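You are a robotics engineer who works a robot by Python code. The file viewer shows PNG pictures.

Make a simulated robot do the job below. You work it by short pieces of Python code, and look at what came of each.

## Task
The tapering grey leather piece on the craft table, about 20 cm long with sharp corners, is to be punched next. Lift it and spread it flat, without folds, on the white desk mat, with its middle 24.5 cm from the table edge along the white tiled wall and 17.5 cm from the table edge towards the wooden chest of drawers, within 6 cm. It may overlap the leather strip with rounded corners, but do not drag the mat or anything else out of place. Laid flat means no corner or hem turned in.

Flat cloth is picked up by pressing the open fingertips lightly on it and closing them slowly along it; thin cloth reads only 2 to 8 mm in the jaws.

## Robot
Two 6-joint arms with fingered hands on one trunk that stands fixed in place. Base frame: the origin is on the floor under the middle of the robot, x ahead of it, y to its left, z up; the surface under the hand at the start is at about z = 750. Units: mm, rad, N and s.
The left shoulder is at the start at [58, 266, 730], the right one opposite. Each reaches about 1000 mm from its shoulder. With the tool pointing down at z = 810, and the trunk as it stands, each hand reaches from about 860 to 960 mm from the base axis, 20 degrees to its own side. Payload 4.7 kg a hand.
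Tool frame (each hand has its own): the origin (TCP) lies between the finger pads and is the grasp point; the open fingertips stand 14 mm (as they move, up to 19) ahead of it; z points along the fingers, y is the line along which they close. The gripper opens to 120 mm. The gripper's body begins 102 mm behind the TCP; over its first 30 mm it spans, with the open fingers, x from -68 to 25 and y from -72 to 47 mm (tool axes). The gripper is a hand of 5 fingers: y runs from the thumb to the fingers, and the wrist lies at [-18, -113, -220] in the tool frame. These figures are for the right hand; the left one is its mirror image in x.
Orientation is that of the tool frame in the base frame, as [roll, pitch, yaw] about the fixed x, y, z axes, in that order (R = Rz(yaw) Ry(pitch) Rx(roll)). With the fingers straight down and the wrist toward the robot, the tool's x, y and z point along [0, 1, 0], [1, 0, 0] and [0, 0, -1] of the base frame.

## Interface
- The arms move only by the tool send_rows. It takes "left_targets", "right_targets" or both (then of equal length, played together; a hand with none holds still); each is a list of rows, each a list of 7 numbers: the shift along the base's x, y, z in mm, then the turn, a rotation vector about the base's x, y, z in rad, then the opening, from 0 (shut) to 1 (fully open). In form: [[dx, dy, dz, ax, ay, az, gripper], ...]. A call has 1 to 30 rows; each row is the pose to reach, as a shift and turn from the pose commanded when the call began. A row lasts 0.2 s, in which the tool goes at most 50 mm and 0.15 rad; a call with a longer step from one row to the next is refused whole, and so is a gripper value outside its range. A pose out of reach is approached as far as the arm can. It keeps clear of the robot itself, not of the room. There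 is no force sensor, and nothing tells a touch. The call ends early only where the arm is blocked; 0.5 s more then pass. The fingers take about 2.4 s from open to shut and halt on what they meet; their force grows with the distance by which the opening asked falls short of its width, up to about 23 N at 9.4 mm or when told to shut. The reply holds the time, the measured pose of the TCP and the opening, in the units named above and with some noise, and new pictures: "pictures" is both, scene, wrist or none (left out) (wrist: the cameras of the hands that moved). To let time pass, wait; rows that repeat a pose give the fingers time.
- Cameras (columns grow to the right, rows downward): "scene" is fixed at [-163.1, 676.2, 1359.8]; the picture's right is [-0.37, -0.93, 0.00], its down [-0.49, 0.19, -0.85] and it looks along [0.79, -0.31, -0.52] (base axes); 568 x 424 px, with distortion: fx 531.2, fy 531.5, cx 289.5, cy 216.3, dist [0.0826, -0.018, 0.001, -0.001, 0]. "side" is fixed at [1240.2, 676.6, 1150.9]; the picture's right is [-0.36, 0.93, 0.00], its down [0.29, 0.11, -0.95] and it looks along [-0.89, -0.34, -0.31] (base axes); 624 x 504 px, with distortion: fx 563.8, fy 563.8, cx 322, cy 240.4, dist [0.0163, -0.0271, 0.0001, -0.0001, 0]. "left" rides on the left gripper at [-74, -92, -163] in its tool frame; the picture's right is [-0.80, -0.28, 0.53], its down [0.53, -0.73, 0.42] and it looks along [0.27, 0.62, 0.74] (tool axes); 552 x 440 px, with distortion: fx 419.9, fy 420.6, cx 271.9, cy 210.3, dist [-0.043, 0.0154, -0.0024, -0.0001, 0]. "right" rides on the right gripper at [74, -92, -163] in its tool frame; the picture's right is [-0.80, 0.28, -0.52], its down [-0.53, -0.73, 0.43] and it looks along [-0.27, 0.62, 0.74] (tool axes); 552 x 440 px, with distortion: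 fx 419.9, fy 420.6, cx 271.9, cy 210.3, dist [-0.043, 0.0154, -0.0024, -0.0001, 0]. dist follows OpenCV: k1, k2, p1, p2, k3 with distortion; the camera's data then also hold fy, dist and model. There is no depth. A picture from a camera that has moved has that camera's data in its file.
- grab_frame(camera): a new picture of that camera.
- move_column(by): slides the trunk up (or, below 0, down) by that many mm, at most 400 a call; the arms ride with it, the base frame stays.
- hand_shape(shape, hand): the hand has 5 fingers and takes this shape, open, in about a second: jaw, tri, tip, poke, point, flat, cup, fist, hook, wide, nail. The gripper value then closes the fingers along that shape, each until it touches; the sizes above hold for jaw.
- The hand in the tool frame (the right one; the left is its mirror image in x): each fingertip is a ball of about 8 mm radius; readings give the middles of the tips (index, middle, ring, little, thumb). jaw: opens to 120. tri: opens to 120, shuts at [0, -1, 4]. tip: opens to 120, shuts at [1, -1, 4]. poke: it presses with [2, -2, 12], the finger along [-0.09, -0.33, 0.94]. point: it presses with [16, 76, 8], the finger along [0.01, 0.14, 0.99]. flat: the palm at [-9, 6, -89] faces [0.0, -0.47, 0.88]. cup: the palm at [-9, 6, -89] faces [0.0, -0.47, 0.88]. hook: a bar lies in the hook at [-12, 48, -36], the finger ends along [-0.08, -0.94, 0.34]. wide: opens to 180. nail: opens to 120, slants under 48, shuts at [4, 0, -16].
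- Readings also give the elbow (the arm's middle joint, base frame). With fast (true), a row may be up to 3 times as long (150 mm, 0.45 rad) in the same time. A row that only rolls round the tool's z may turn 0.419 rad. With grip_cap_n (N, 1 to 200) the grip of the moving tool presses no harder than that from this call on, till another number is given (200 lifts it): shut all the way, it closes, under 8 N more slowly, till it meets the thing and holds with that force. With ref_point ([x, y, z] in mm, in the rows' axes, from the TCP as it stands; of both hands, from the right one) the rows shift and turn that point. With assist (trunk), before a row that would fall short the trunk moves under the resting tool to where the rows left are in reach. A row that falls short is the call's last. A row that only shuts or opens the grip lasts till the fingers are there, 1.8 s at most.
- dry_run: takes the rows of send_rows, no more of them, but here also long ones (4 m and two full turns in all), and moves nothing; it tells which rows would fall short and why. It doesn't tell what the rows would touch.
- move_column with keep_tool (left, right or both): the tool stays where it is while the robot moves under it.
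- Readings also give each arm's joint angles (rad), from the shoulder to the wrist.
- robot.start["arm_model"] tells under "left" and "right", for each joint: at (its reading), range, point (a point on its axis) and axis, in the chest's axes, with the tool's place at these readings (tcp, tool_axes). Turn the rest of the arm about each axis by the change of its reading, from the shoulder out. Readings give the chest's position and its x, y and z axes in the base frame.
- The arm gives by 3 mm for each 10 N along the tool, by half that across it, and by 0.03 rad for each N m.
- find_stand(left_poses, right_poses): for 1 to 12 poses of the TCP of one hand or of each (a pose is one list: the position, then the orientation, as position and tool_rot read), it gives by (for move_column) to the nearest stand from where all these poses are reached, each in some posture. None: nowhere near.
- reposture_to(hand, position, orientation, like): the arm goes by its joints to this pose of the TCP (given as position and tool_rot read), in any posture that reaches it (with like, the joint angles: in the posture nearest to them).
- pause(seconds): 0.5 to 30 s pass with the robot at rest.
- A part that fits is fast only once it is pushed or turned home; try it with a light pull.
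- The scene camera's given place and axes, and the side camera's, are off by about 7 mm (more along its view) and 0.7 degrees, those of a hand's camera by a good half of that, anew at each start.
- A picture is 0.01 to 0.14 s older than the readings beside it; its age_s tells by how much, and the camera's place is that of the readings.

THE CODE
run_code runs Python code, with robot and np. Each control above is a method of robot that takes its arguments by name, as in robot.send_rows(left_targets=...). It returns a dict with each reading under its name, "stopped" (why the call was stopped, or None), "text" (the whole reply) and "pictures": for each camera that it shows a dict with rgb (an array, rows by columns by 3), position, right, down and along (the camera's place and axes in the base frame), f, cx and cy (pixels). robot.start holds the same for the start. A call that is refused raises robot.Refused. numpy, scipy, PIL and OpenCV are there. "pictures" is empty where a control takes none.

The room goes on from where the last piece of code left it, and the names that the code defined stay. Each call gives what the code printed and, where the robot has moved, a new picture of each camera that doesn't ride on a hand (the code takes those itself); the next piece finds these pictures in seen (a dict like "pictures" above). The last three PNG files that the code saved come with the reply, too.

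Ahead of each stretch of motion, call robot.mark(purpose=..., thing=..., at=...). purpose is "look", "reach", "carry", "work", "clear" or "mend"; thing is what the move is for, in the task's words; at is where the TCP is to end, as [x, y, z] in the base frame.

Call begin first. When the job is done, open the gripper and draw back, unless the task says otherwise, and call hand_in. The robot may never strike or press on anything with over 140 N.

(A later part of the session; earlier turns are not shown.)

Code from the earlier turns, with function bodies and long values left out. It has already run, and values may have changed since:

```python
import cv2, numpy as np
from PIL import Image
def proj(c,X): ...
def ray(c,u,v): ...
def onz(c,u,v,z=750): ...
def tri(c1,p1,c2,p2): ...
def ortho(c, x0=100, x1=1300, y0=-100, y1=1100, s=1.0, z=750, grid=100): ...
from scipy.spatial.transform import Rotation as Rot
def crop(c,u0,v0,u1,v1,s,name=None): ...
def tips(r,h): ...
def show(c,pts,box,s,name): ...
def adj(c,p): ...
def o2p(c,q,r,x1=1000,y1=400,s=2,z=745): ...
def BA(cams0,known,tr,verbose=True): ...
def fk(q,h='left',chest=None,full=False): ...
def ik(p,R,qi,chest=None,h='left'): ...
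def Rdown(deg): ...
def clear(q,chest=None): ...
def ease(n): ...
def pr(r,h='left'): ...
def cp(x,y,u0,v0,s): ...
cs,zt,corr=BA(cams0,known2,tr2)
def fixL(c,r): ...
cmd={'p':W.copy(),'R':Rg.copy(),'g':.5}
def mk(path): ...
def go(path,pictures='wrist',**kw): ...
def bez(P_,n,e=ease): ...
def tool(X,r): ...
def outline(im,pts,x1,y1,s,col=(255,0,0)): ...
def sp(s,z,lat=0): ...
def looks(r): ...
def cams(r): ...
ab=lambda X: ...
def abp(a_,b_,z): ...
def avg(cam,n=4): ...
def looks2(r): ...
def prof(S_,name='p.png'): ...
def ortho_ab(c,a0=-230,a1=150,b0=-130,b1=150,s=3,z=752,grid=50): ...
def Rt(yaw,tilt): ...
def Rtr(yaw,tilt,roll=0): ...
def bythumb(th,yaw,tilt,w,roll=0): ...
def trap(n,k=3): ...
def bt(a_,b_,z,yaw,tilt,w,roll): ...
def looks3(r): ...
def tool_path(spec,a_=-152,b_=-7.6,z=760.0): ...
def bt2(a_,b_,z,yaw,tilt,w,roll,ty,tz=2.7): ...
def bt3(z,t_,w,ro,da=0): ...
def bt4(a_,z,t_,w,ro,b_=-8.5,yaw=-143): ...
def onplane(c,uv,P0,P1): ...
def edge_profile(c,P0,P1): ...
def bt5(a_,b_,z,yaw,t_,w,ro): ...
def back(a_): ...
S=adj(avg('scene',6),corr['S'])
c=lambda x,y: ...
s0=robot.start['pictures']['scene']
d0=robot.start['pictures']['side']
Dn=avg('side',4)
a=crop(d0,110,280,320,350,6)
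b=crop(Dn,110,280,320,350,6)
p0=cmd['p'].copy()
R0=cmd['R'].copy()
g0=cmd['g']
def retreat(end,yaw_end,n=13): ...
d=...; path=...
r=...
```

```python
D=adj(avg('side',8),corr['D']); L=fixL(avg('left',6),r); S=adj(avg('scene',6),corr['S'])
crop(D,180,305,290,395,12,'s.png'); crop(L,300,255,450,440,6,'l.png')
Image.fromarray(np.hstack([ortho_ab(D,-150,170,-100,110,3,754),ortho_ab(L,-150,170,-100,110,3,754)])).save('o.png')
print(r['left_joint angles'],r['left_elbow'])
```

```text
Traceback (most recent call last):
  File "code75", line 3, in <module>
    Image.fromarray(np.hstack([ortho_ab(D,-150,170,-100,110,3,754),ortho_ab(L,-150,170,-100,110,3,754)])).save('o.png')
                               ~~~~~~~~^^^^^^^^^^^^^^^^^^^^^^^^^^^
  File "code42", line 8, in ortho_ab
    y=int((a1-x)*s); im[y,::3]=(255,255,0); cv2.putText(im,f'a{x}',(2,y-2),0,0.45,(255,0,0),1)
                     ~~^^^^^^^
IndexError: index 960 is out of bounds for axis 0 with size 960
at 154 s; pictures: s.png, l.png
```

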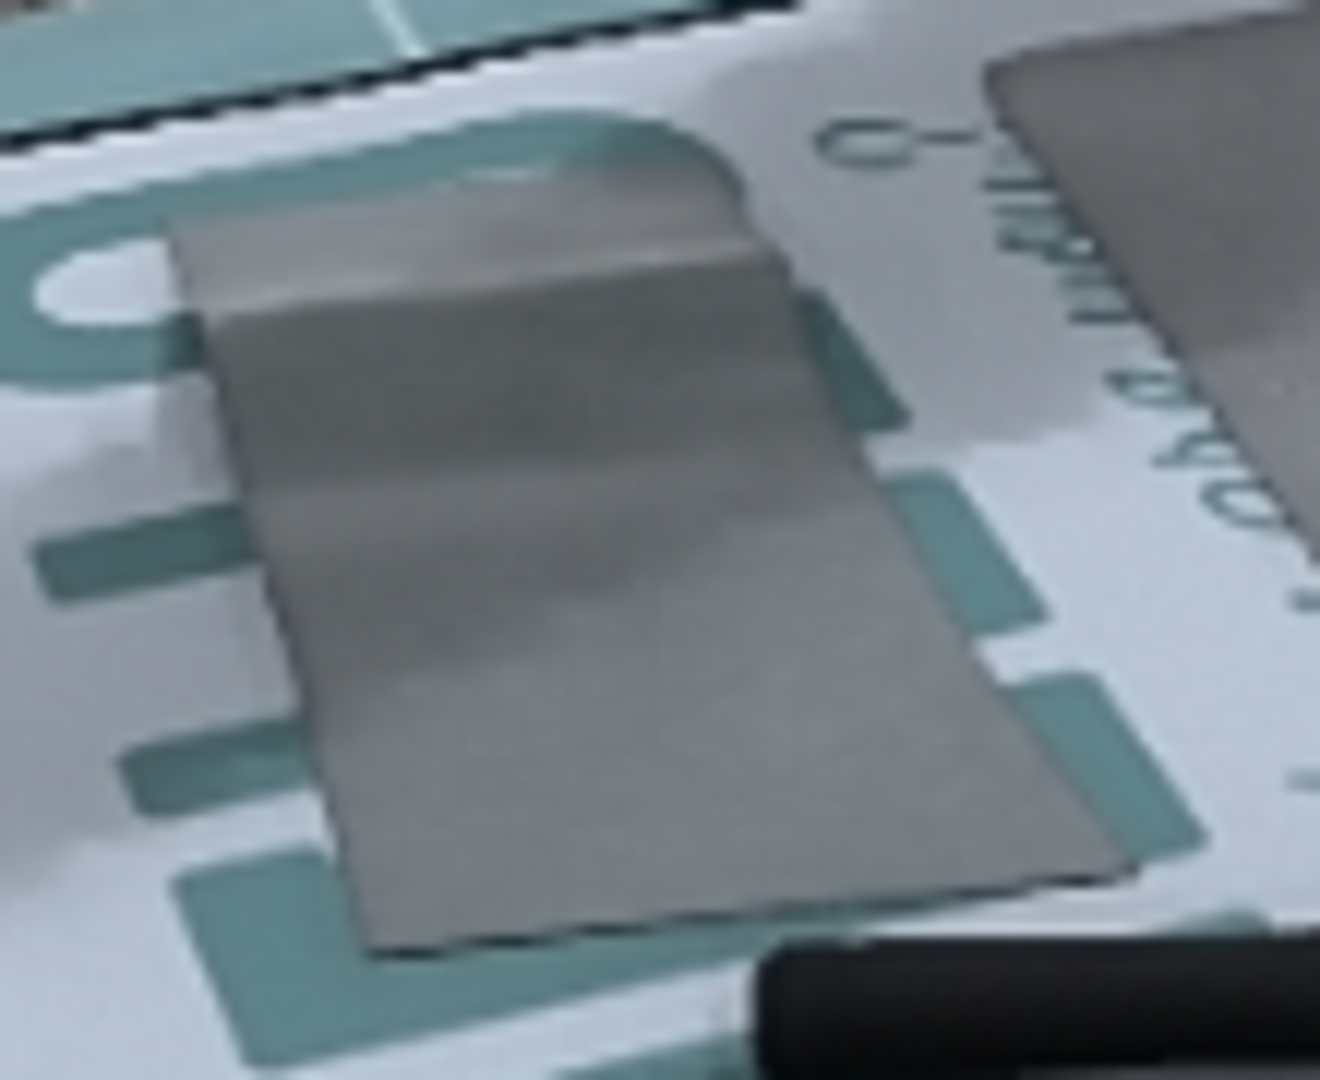

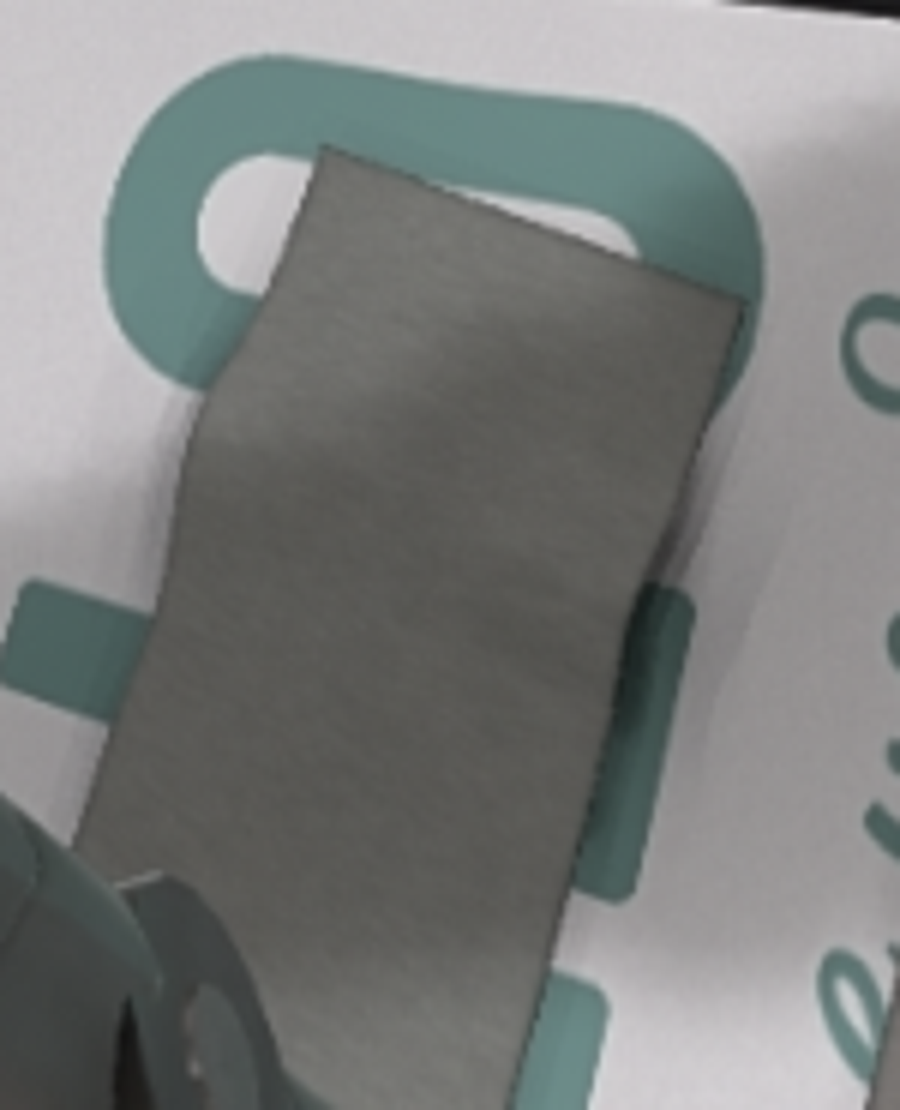

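```python
sD=lambda x,y: cp(x,y,180,305,12); sL=lambda x,y: cp(x,y,300,255,6)
fA=onz(D,*sD(368,955),754); fB=onz(D,*sD(1140,872),754)
nA,e1=tri(D,sD(165,222),L,sL(322,145)); nB,e2=tri(D,sD(705,148),L,sL(746,301))
cA,e3=tri(D,sD(205,322),L,sL(192,432)); cB,e4=tri(D,sD(783,253),L,sL(628,622))
for n,X in dict(fA=fA,fB=fB,nA=nA,nB=nB,cA=cA,cB=cB).items(): print(n,ab(X))
print(e1,e2,e3,e4)
print('mid',ab((fA+fB+nA+nB)/4),'len',np.linalg.norm(fA-nA),np.linalg.norm(fB-nB),'w',np.linalg.norm(fA-fB),np.linalg.norm(nA-nB))
# table edges from the hand camera picture
E1=[ab(onz(L,*cp(x,y,0,0,2),751)) for x,y in [(432,430),(600,415),(850,397),(1090,380)]]
E2=[ab(onz(L,*cp(x,y,0,0,2),751)) for x,y in [(432,430),(418,484),(326,816),(305,872)]]
print(np.round(E1,1),np.round(E2,1))
Image.fromarray(np.hstack([ortho_ab(D,-149,170,-99,110,3,754),ortho_ab(L,-149,170,-99,110,3,754)])).save('o.png')
```

```text
fA [101.21 -48.61 754.  ]
fB [120.73  33.   754.  ]
nA [-90.93 -32.18 753.95]
nB [-79.04  40.03 754.59]
cA [-39.98 -36.58 763.15]
cB [-30.04  36.35 761.61]
[np.float64(1.9799401233353942), np.float64(1.9799401233352845)] [np.float64(0.8235667071498088), np.float64(0.8235667071497996)] [np.float64(1.427469860219266), np.float64(1.4274698602192872)] [np.float64(1.2437969870185255), np.float64(1.243796987018626)]
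mid [ 12.99  -1.94 754.13] len 192.84317523803358 199.89580912299456 w 83.90454361427818 73.18324212719182
[[-149.1 -267.4  751. ]
 [-167.5 -129.4  751. ]
 [-184.5   17.1  751. ]
 [-195.8  117.8  751. ]] [[-149.1 -267.4  751. ]
 [-109.2 -260.7  751. ]
 [  98.9 -231.6  751. ]
 [ 130.6 -231.7  751. ]]
at 154 s; pictures: o.png
```

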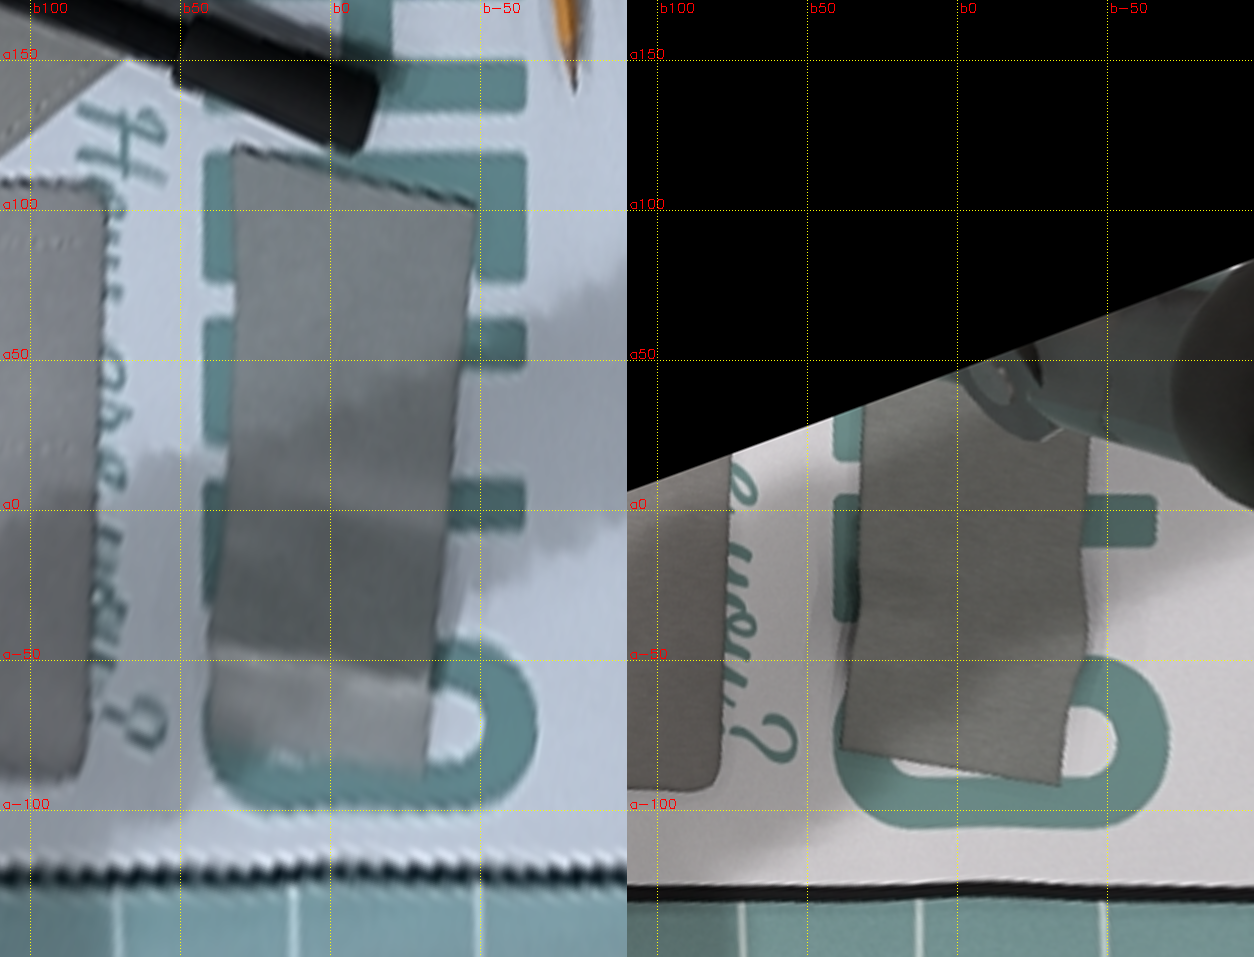

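```python
D1=avg('side',6)
rp=robot.pause(seconds=2)
D2=avg('side',6)
Image.fromarray(np.hstack([crop(D1,180,305,290,395,6),crop(D2,180,305,290,395,6)])).save('s.png')
Image.fromarray(np.vstack([crop(robot.start['pictures']['side'],20,240,624,504,2),crop(D2,20,240,624,504,2)])).save('o.png')
Image.fromarray(np.vstack([crop(robot.start['pictures']['scene'],0,165,470,424,2),crop(avg('scene',3),0,165,470,424,2)])).save('c.png')
print(rp['left_position'],rp['left_width'],rp['right_position'],rp['right_width'])
```

```text
[536.9, 289.7, 963.9] 119.9 [701.0, 115.5, 1619.5] 119.9
at 156 s; pictures: scene, side, s.png, o.png, c.png
```

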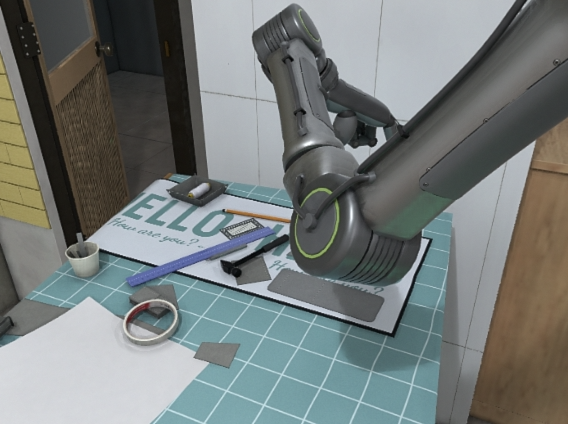

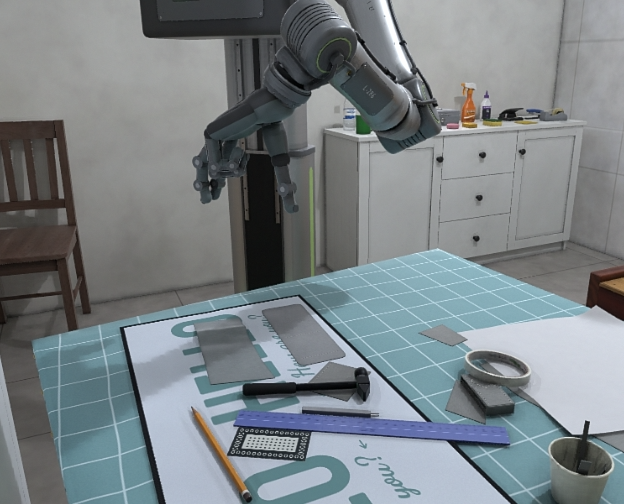

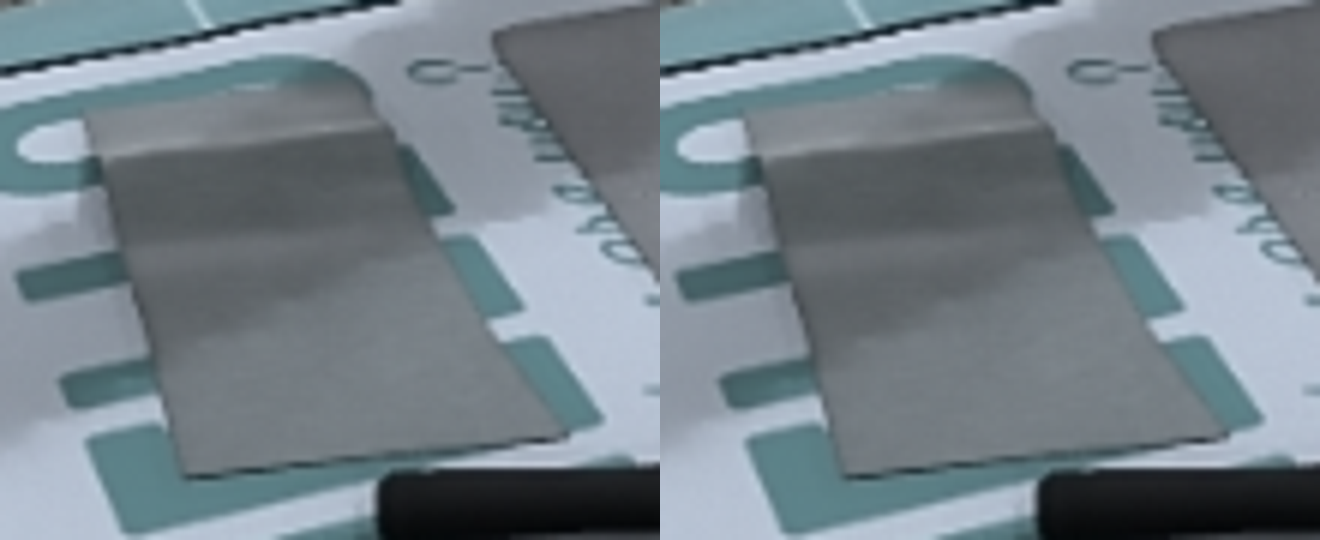

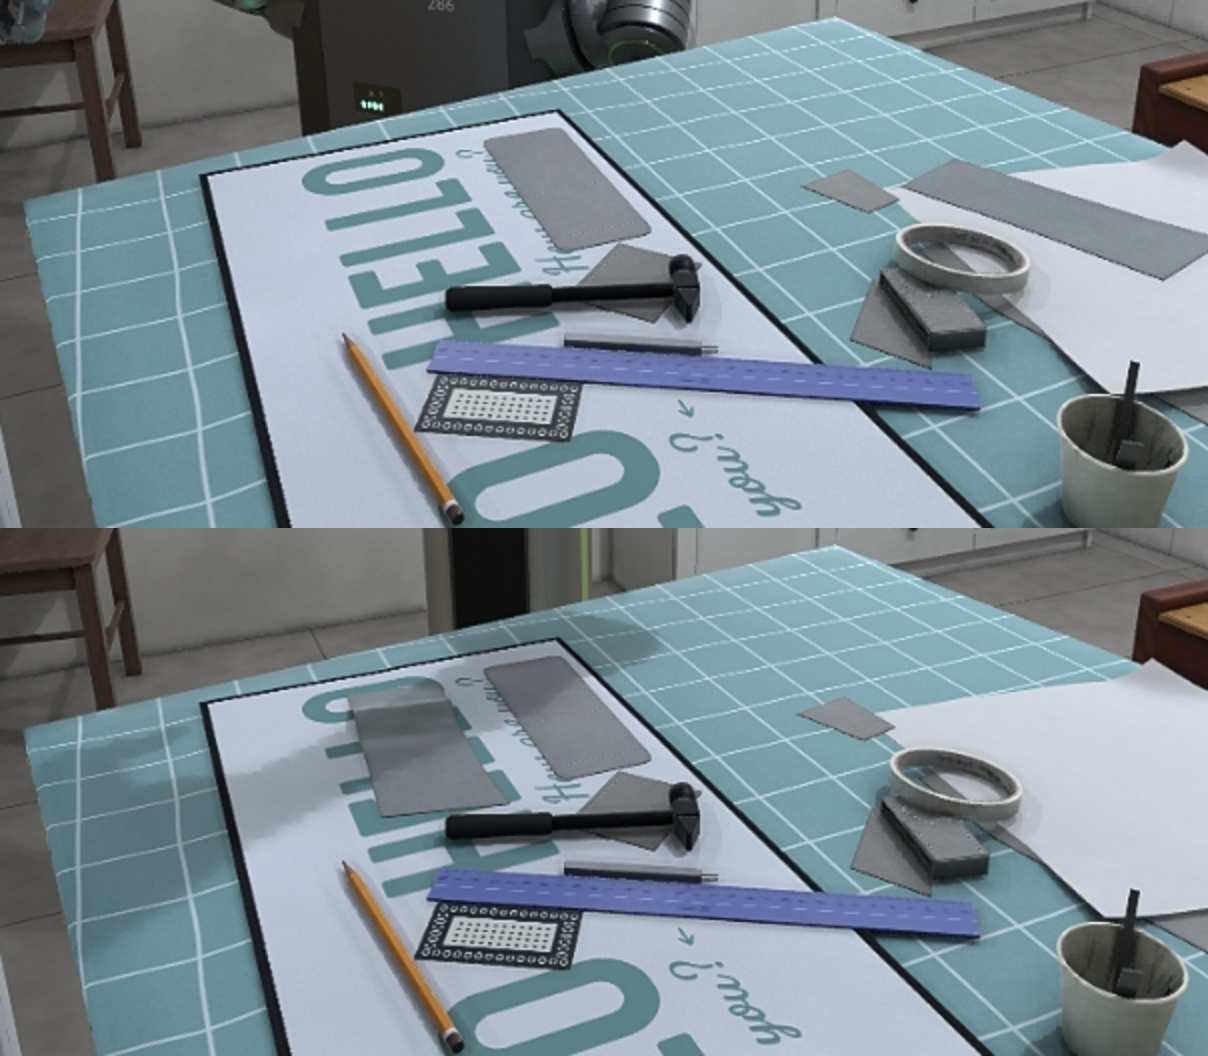

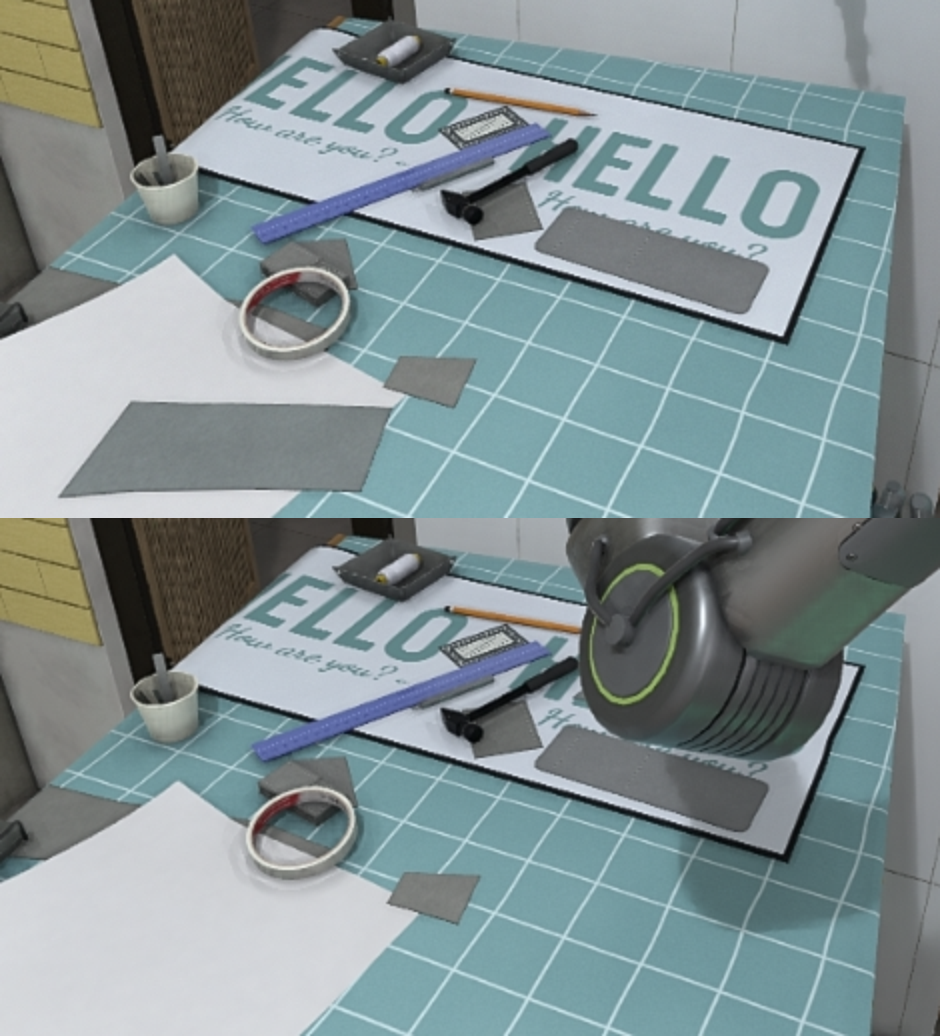

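```python
D0=adj(robot.start['pictures']['side'],corr['D']); S0=adj(robot.start['pictures']['scene'],corr['S'])
Dn=adj(D2,corr['D']); Sn=adj(avg('scene',3),corr['S'])
Image.fromarray(np.vstack([crop(D0,540,290,624,340,10),crop(Dn,540,290,624,340,10)])).save('s.png')
for z in (752,760):
    a=onz(D0,612,311,z); b=onz(Dn,594.5,305.5,z); print('side corner',a,b,np.linalg.norm(a-b))
a=onz(S0,88.5,292,752); b=onz(Sn,91,296.3,752); print('scene corner',a,b,np.linalg.norm(a-b))
Image.fromarray(np.vstack([crop(S0,0,280,260,424,4),crop(Sn,0,280,260,424,4)])).save('c.png')
```

```text
side corner [269.21 818.75 752.  ] [254.99 793.2  752.  ] 29.243282014607743
side corner [288.56 815.95 760.  ] [274.62 790.91 760.  ] 28.662590894829123
scene corner [673.87 745.88 752.  ] [659.79 742.48 752.  ] 14.487765576571475
at 156 s; pictures: s.png, c.png
```

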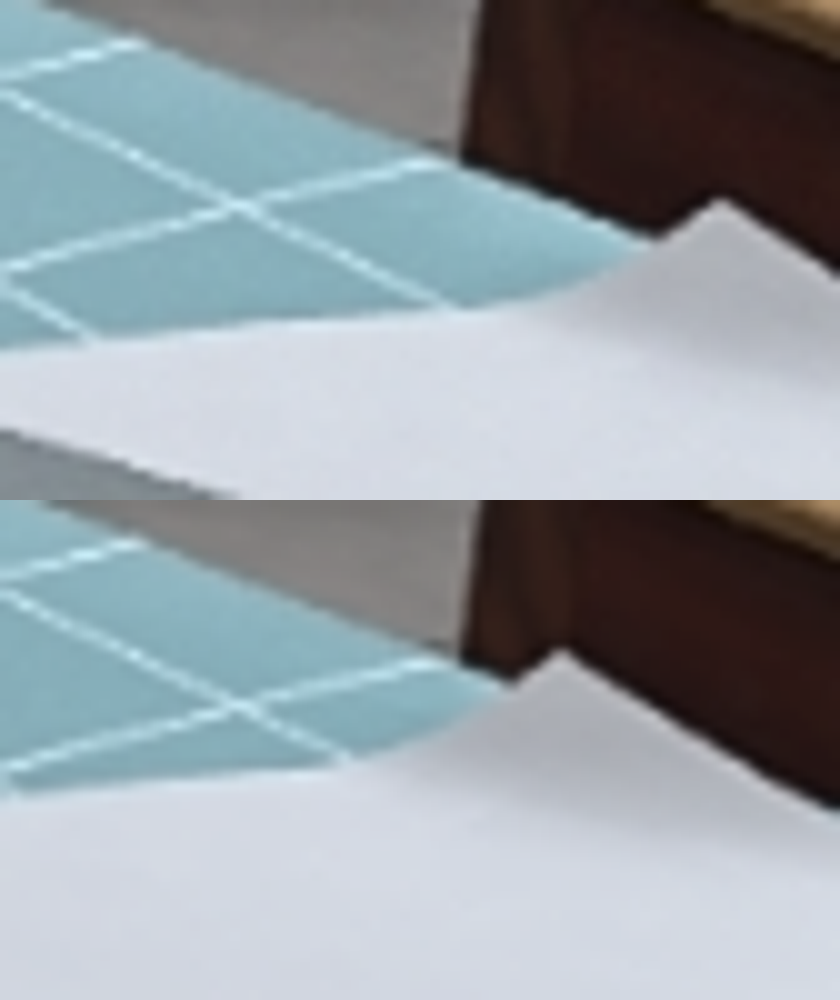

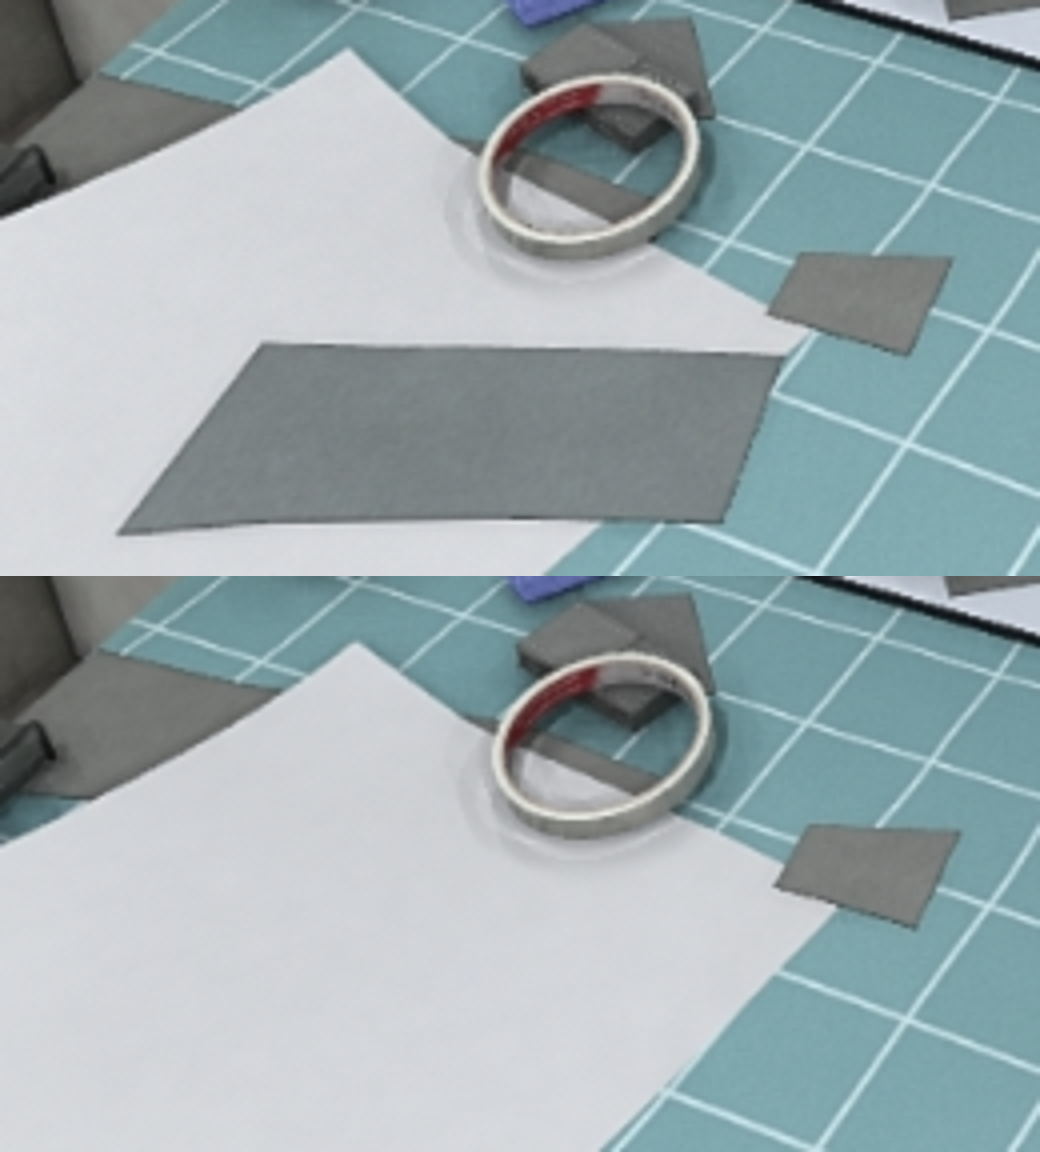

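Request:
hand_in()

```text
Handed in.
```

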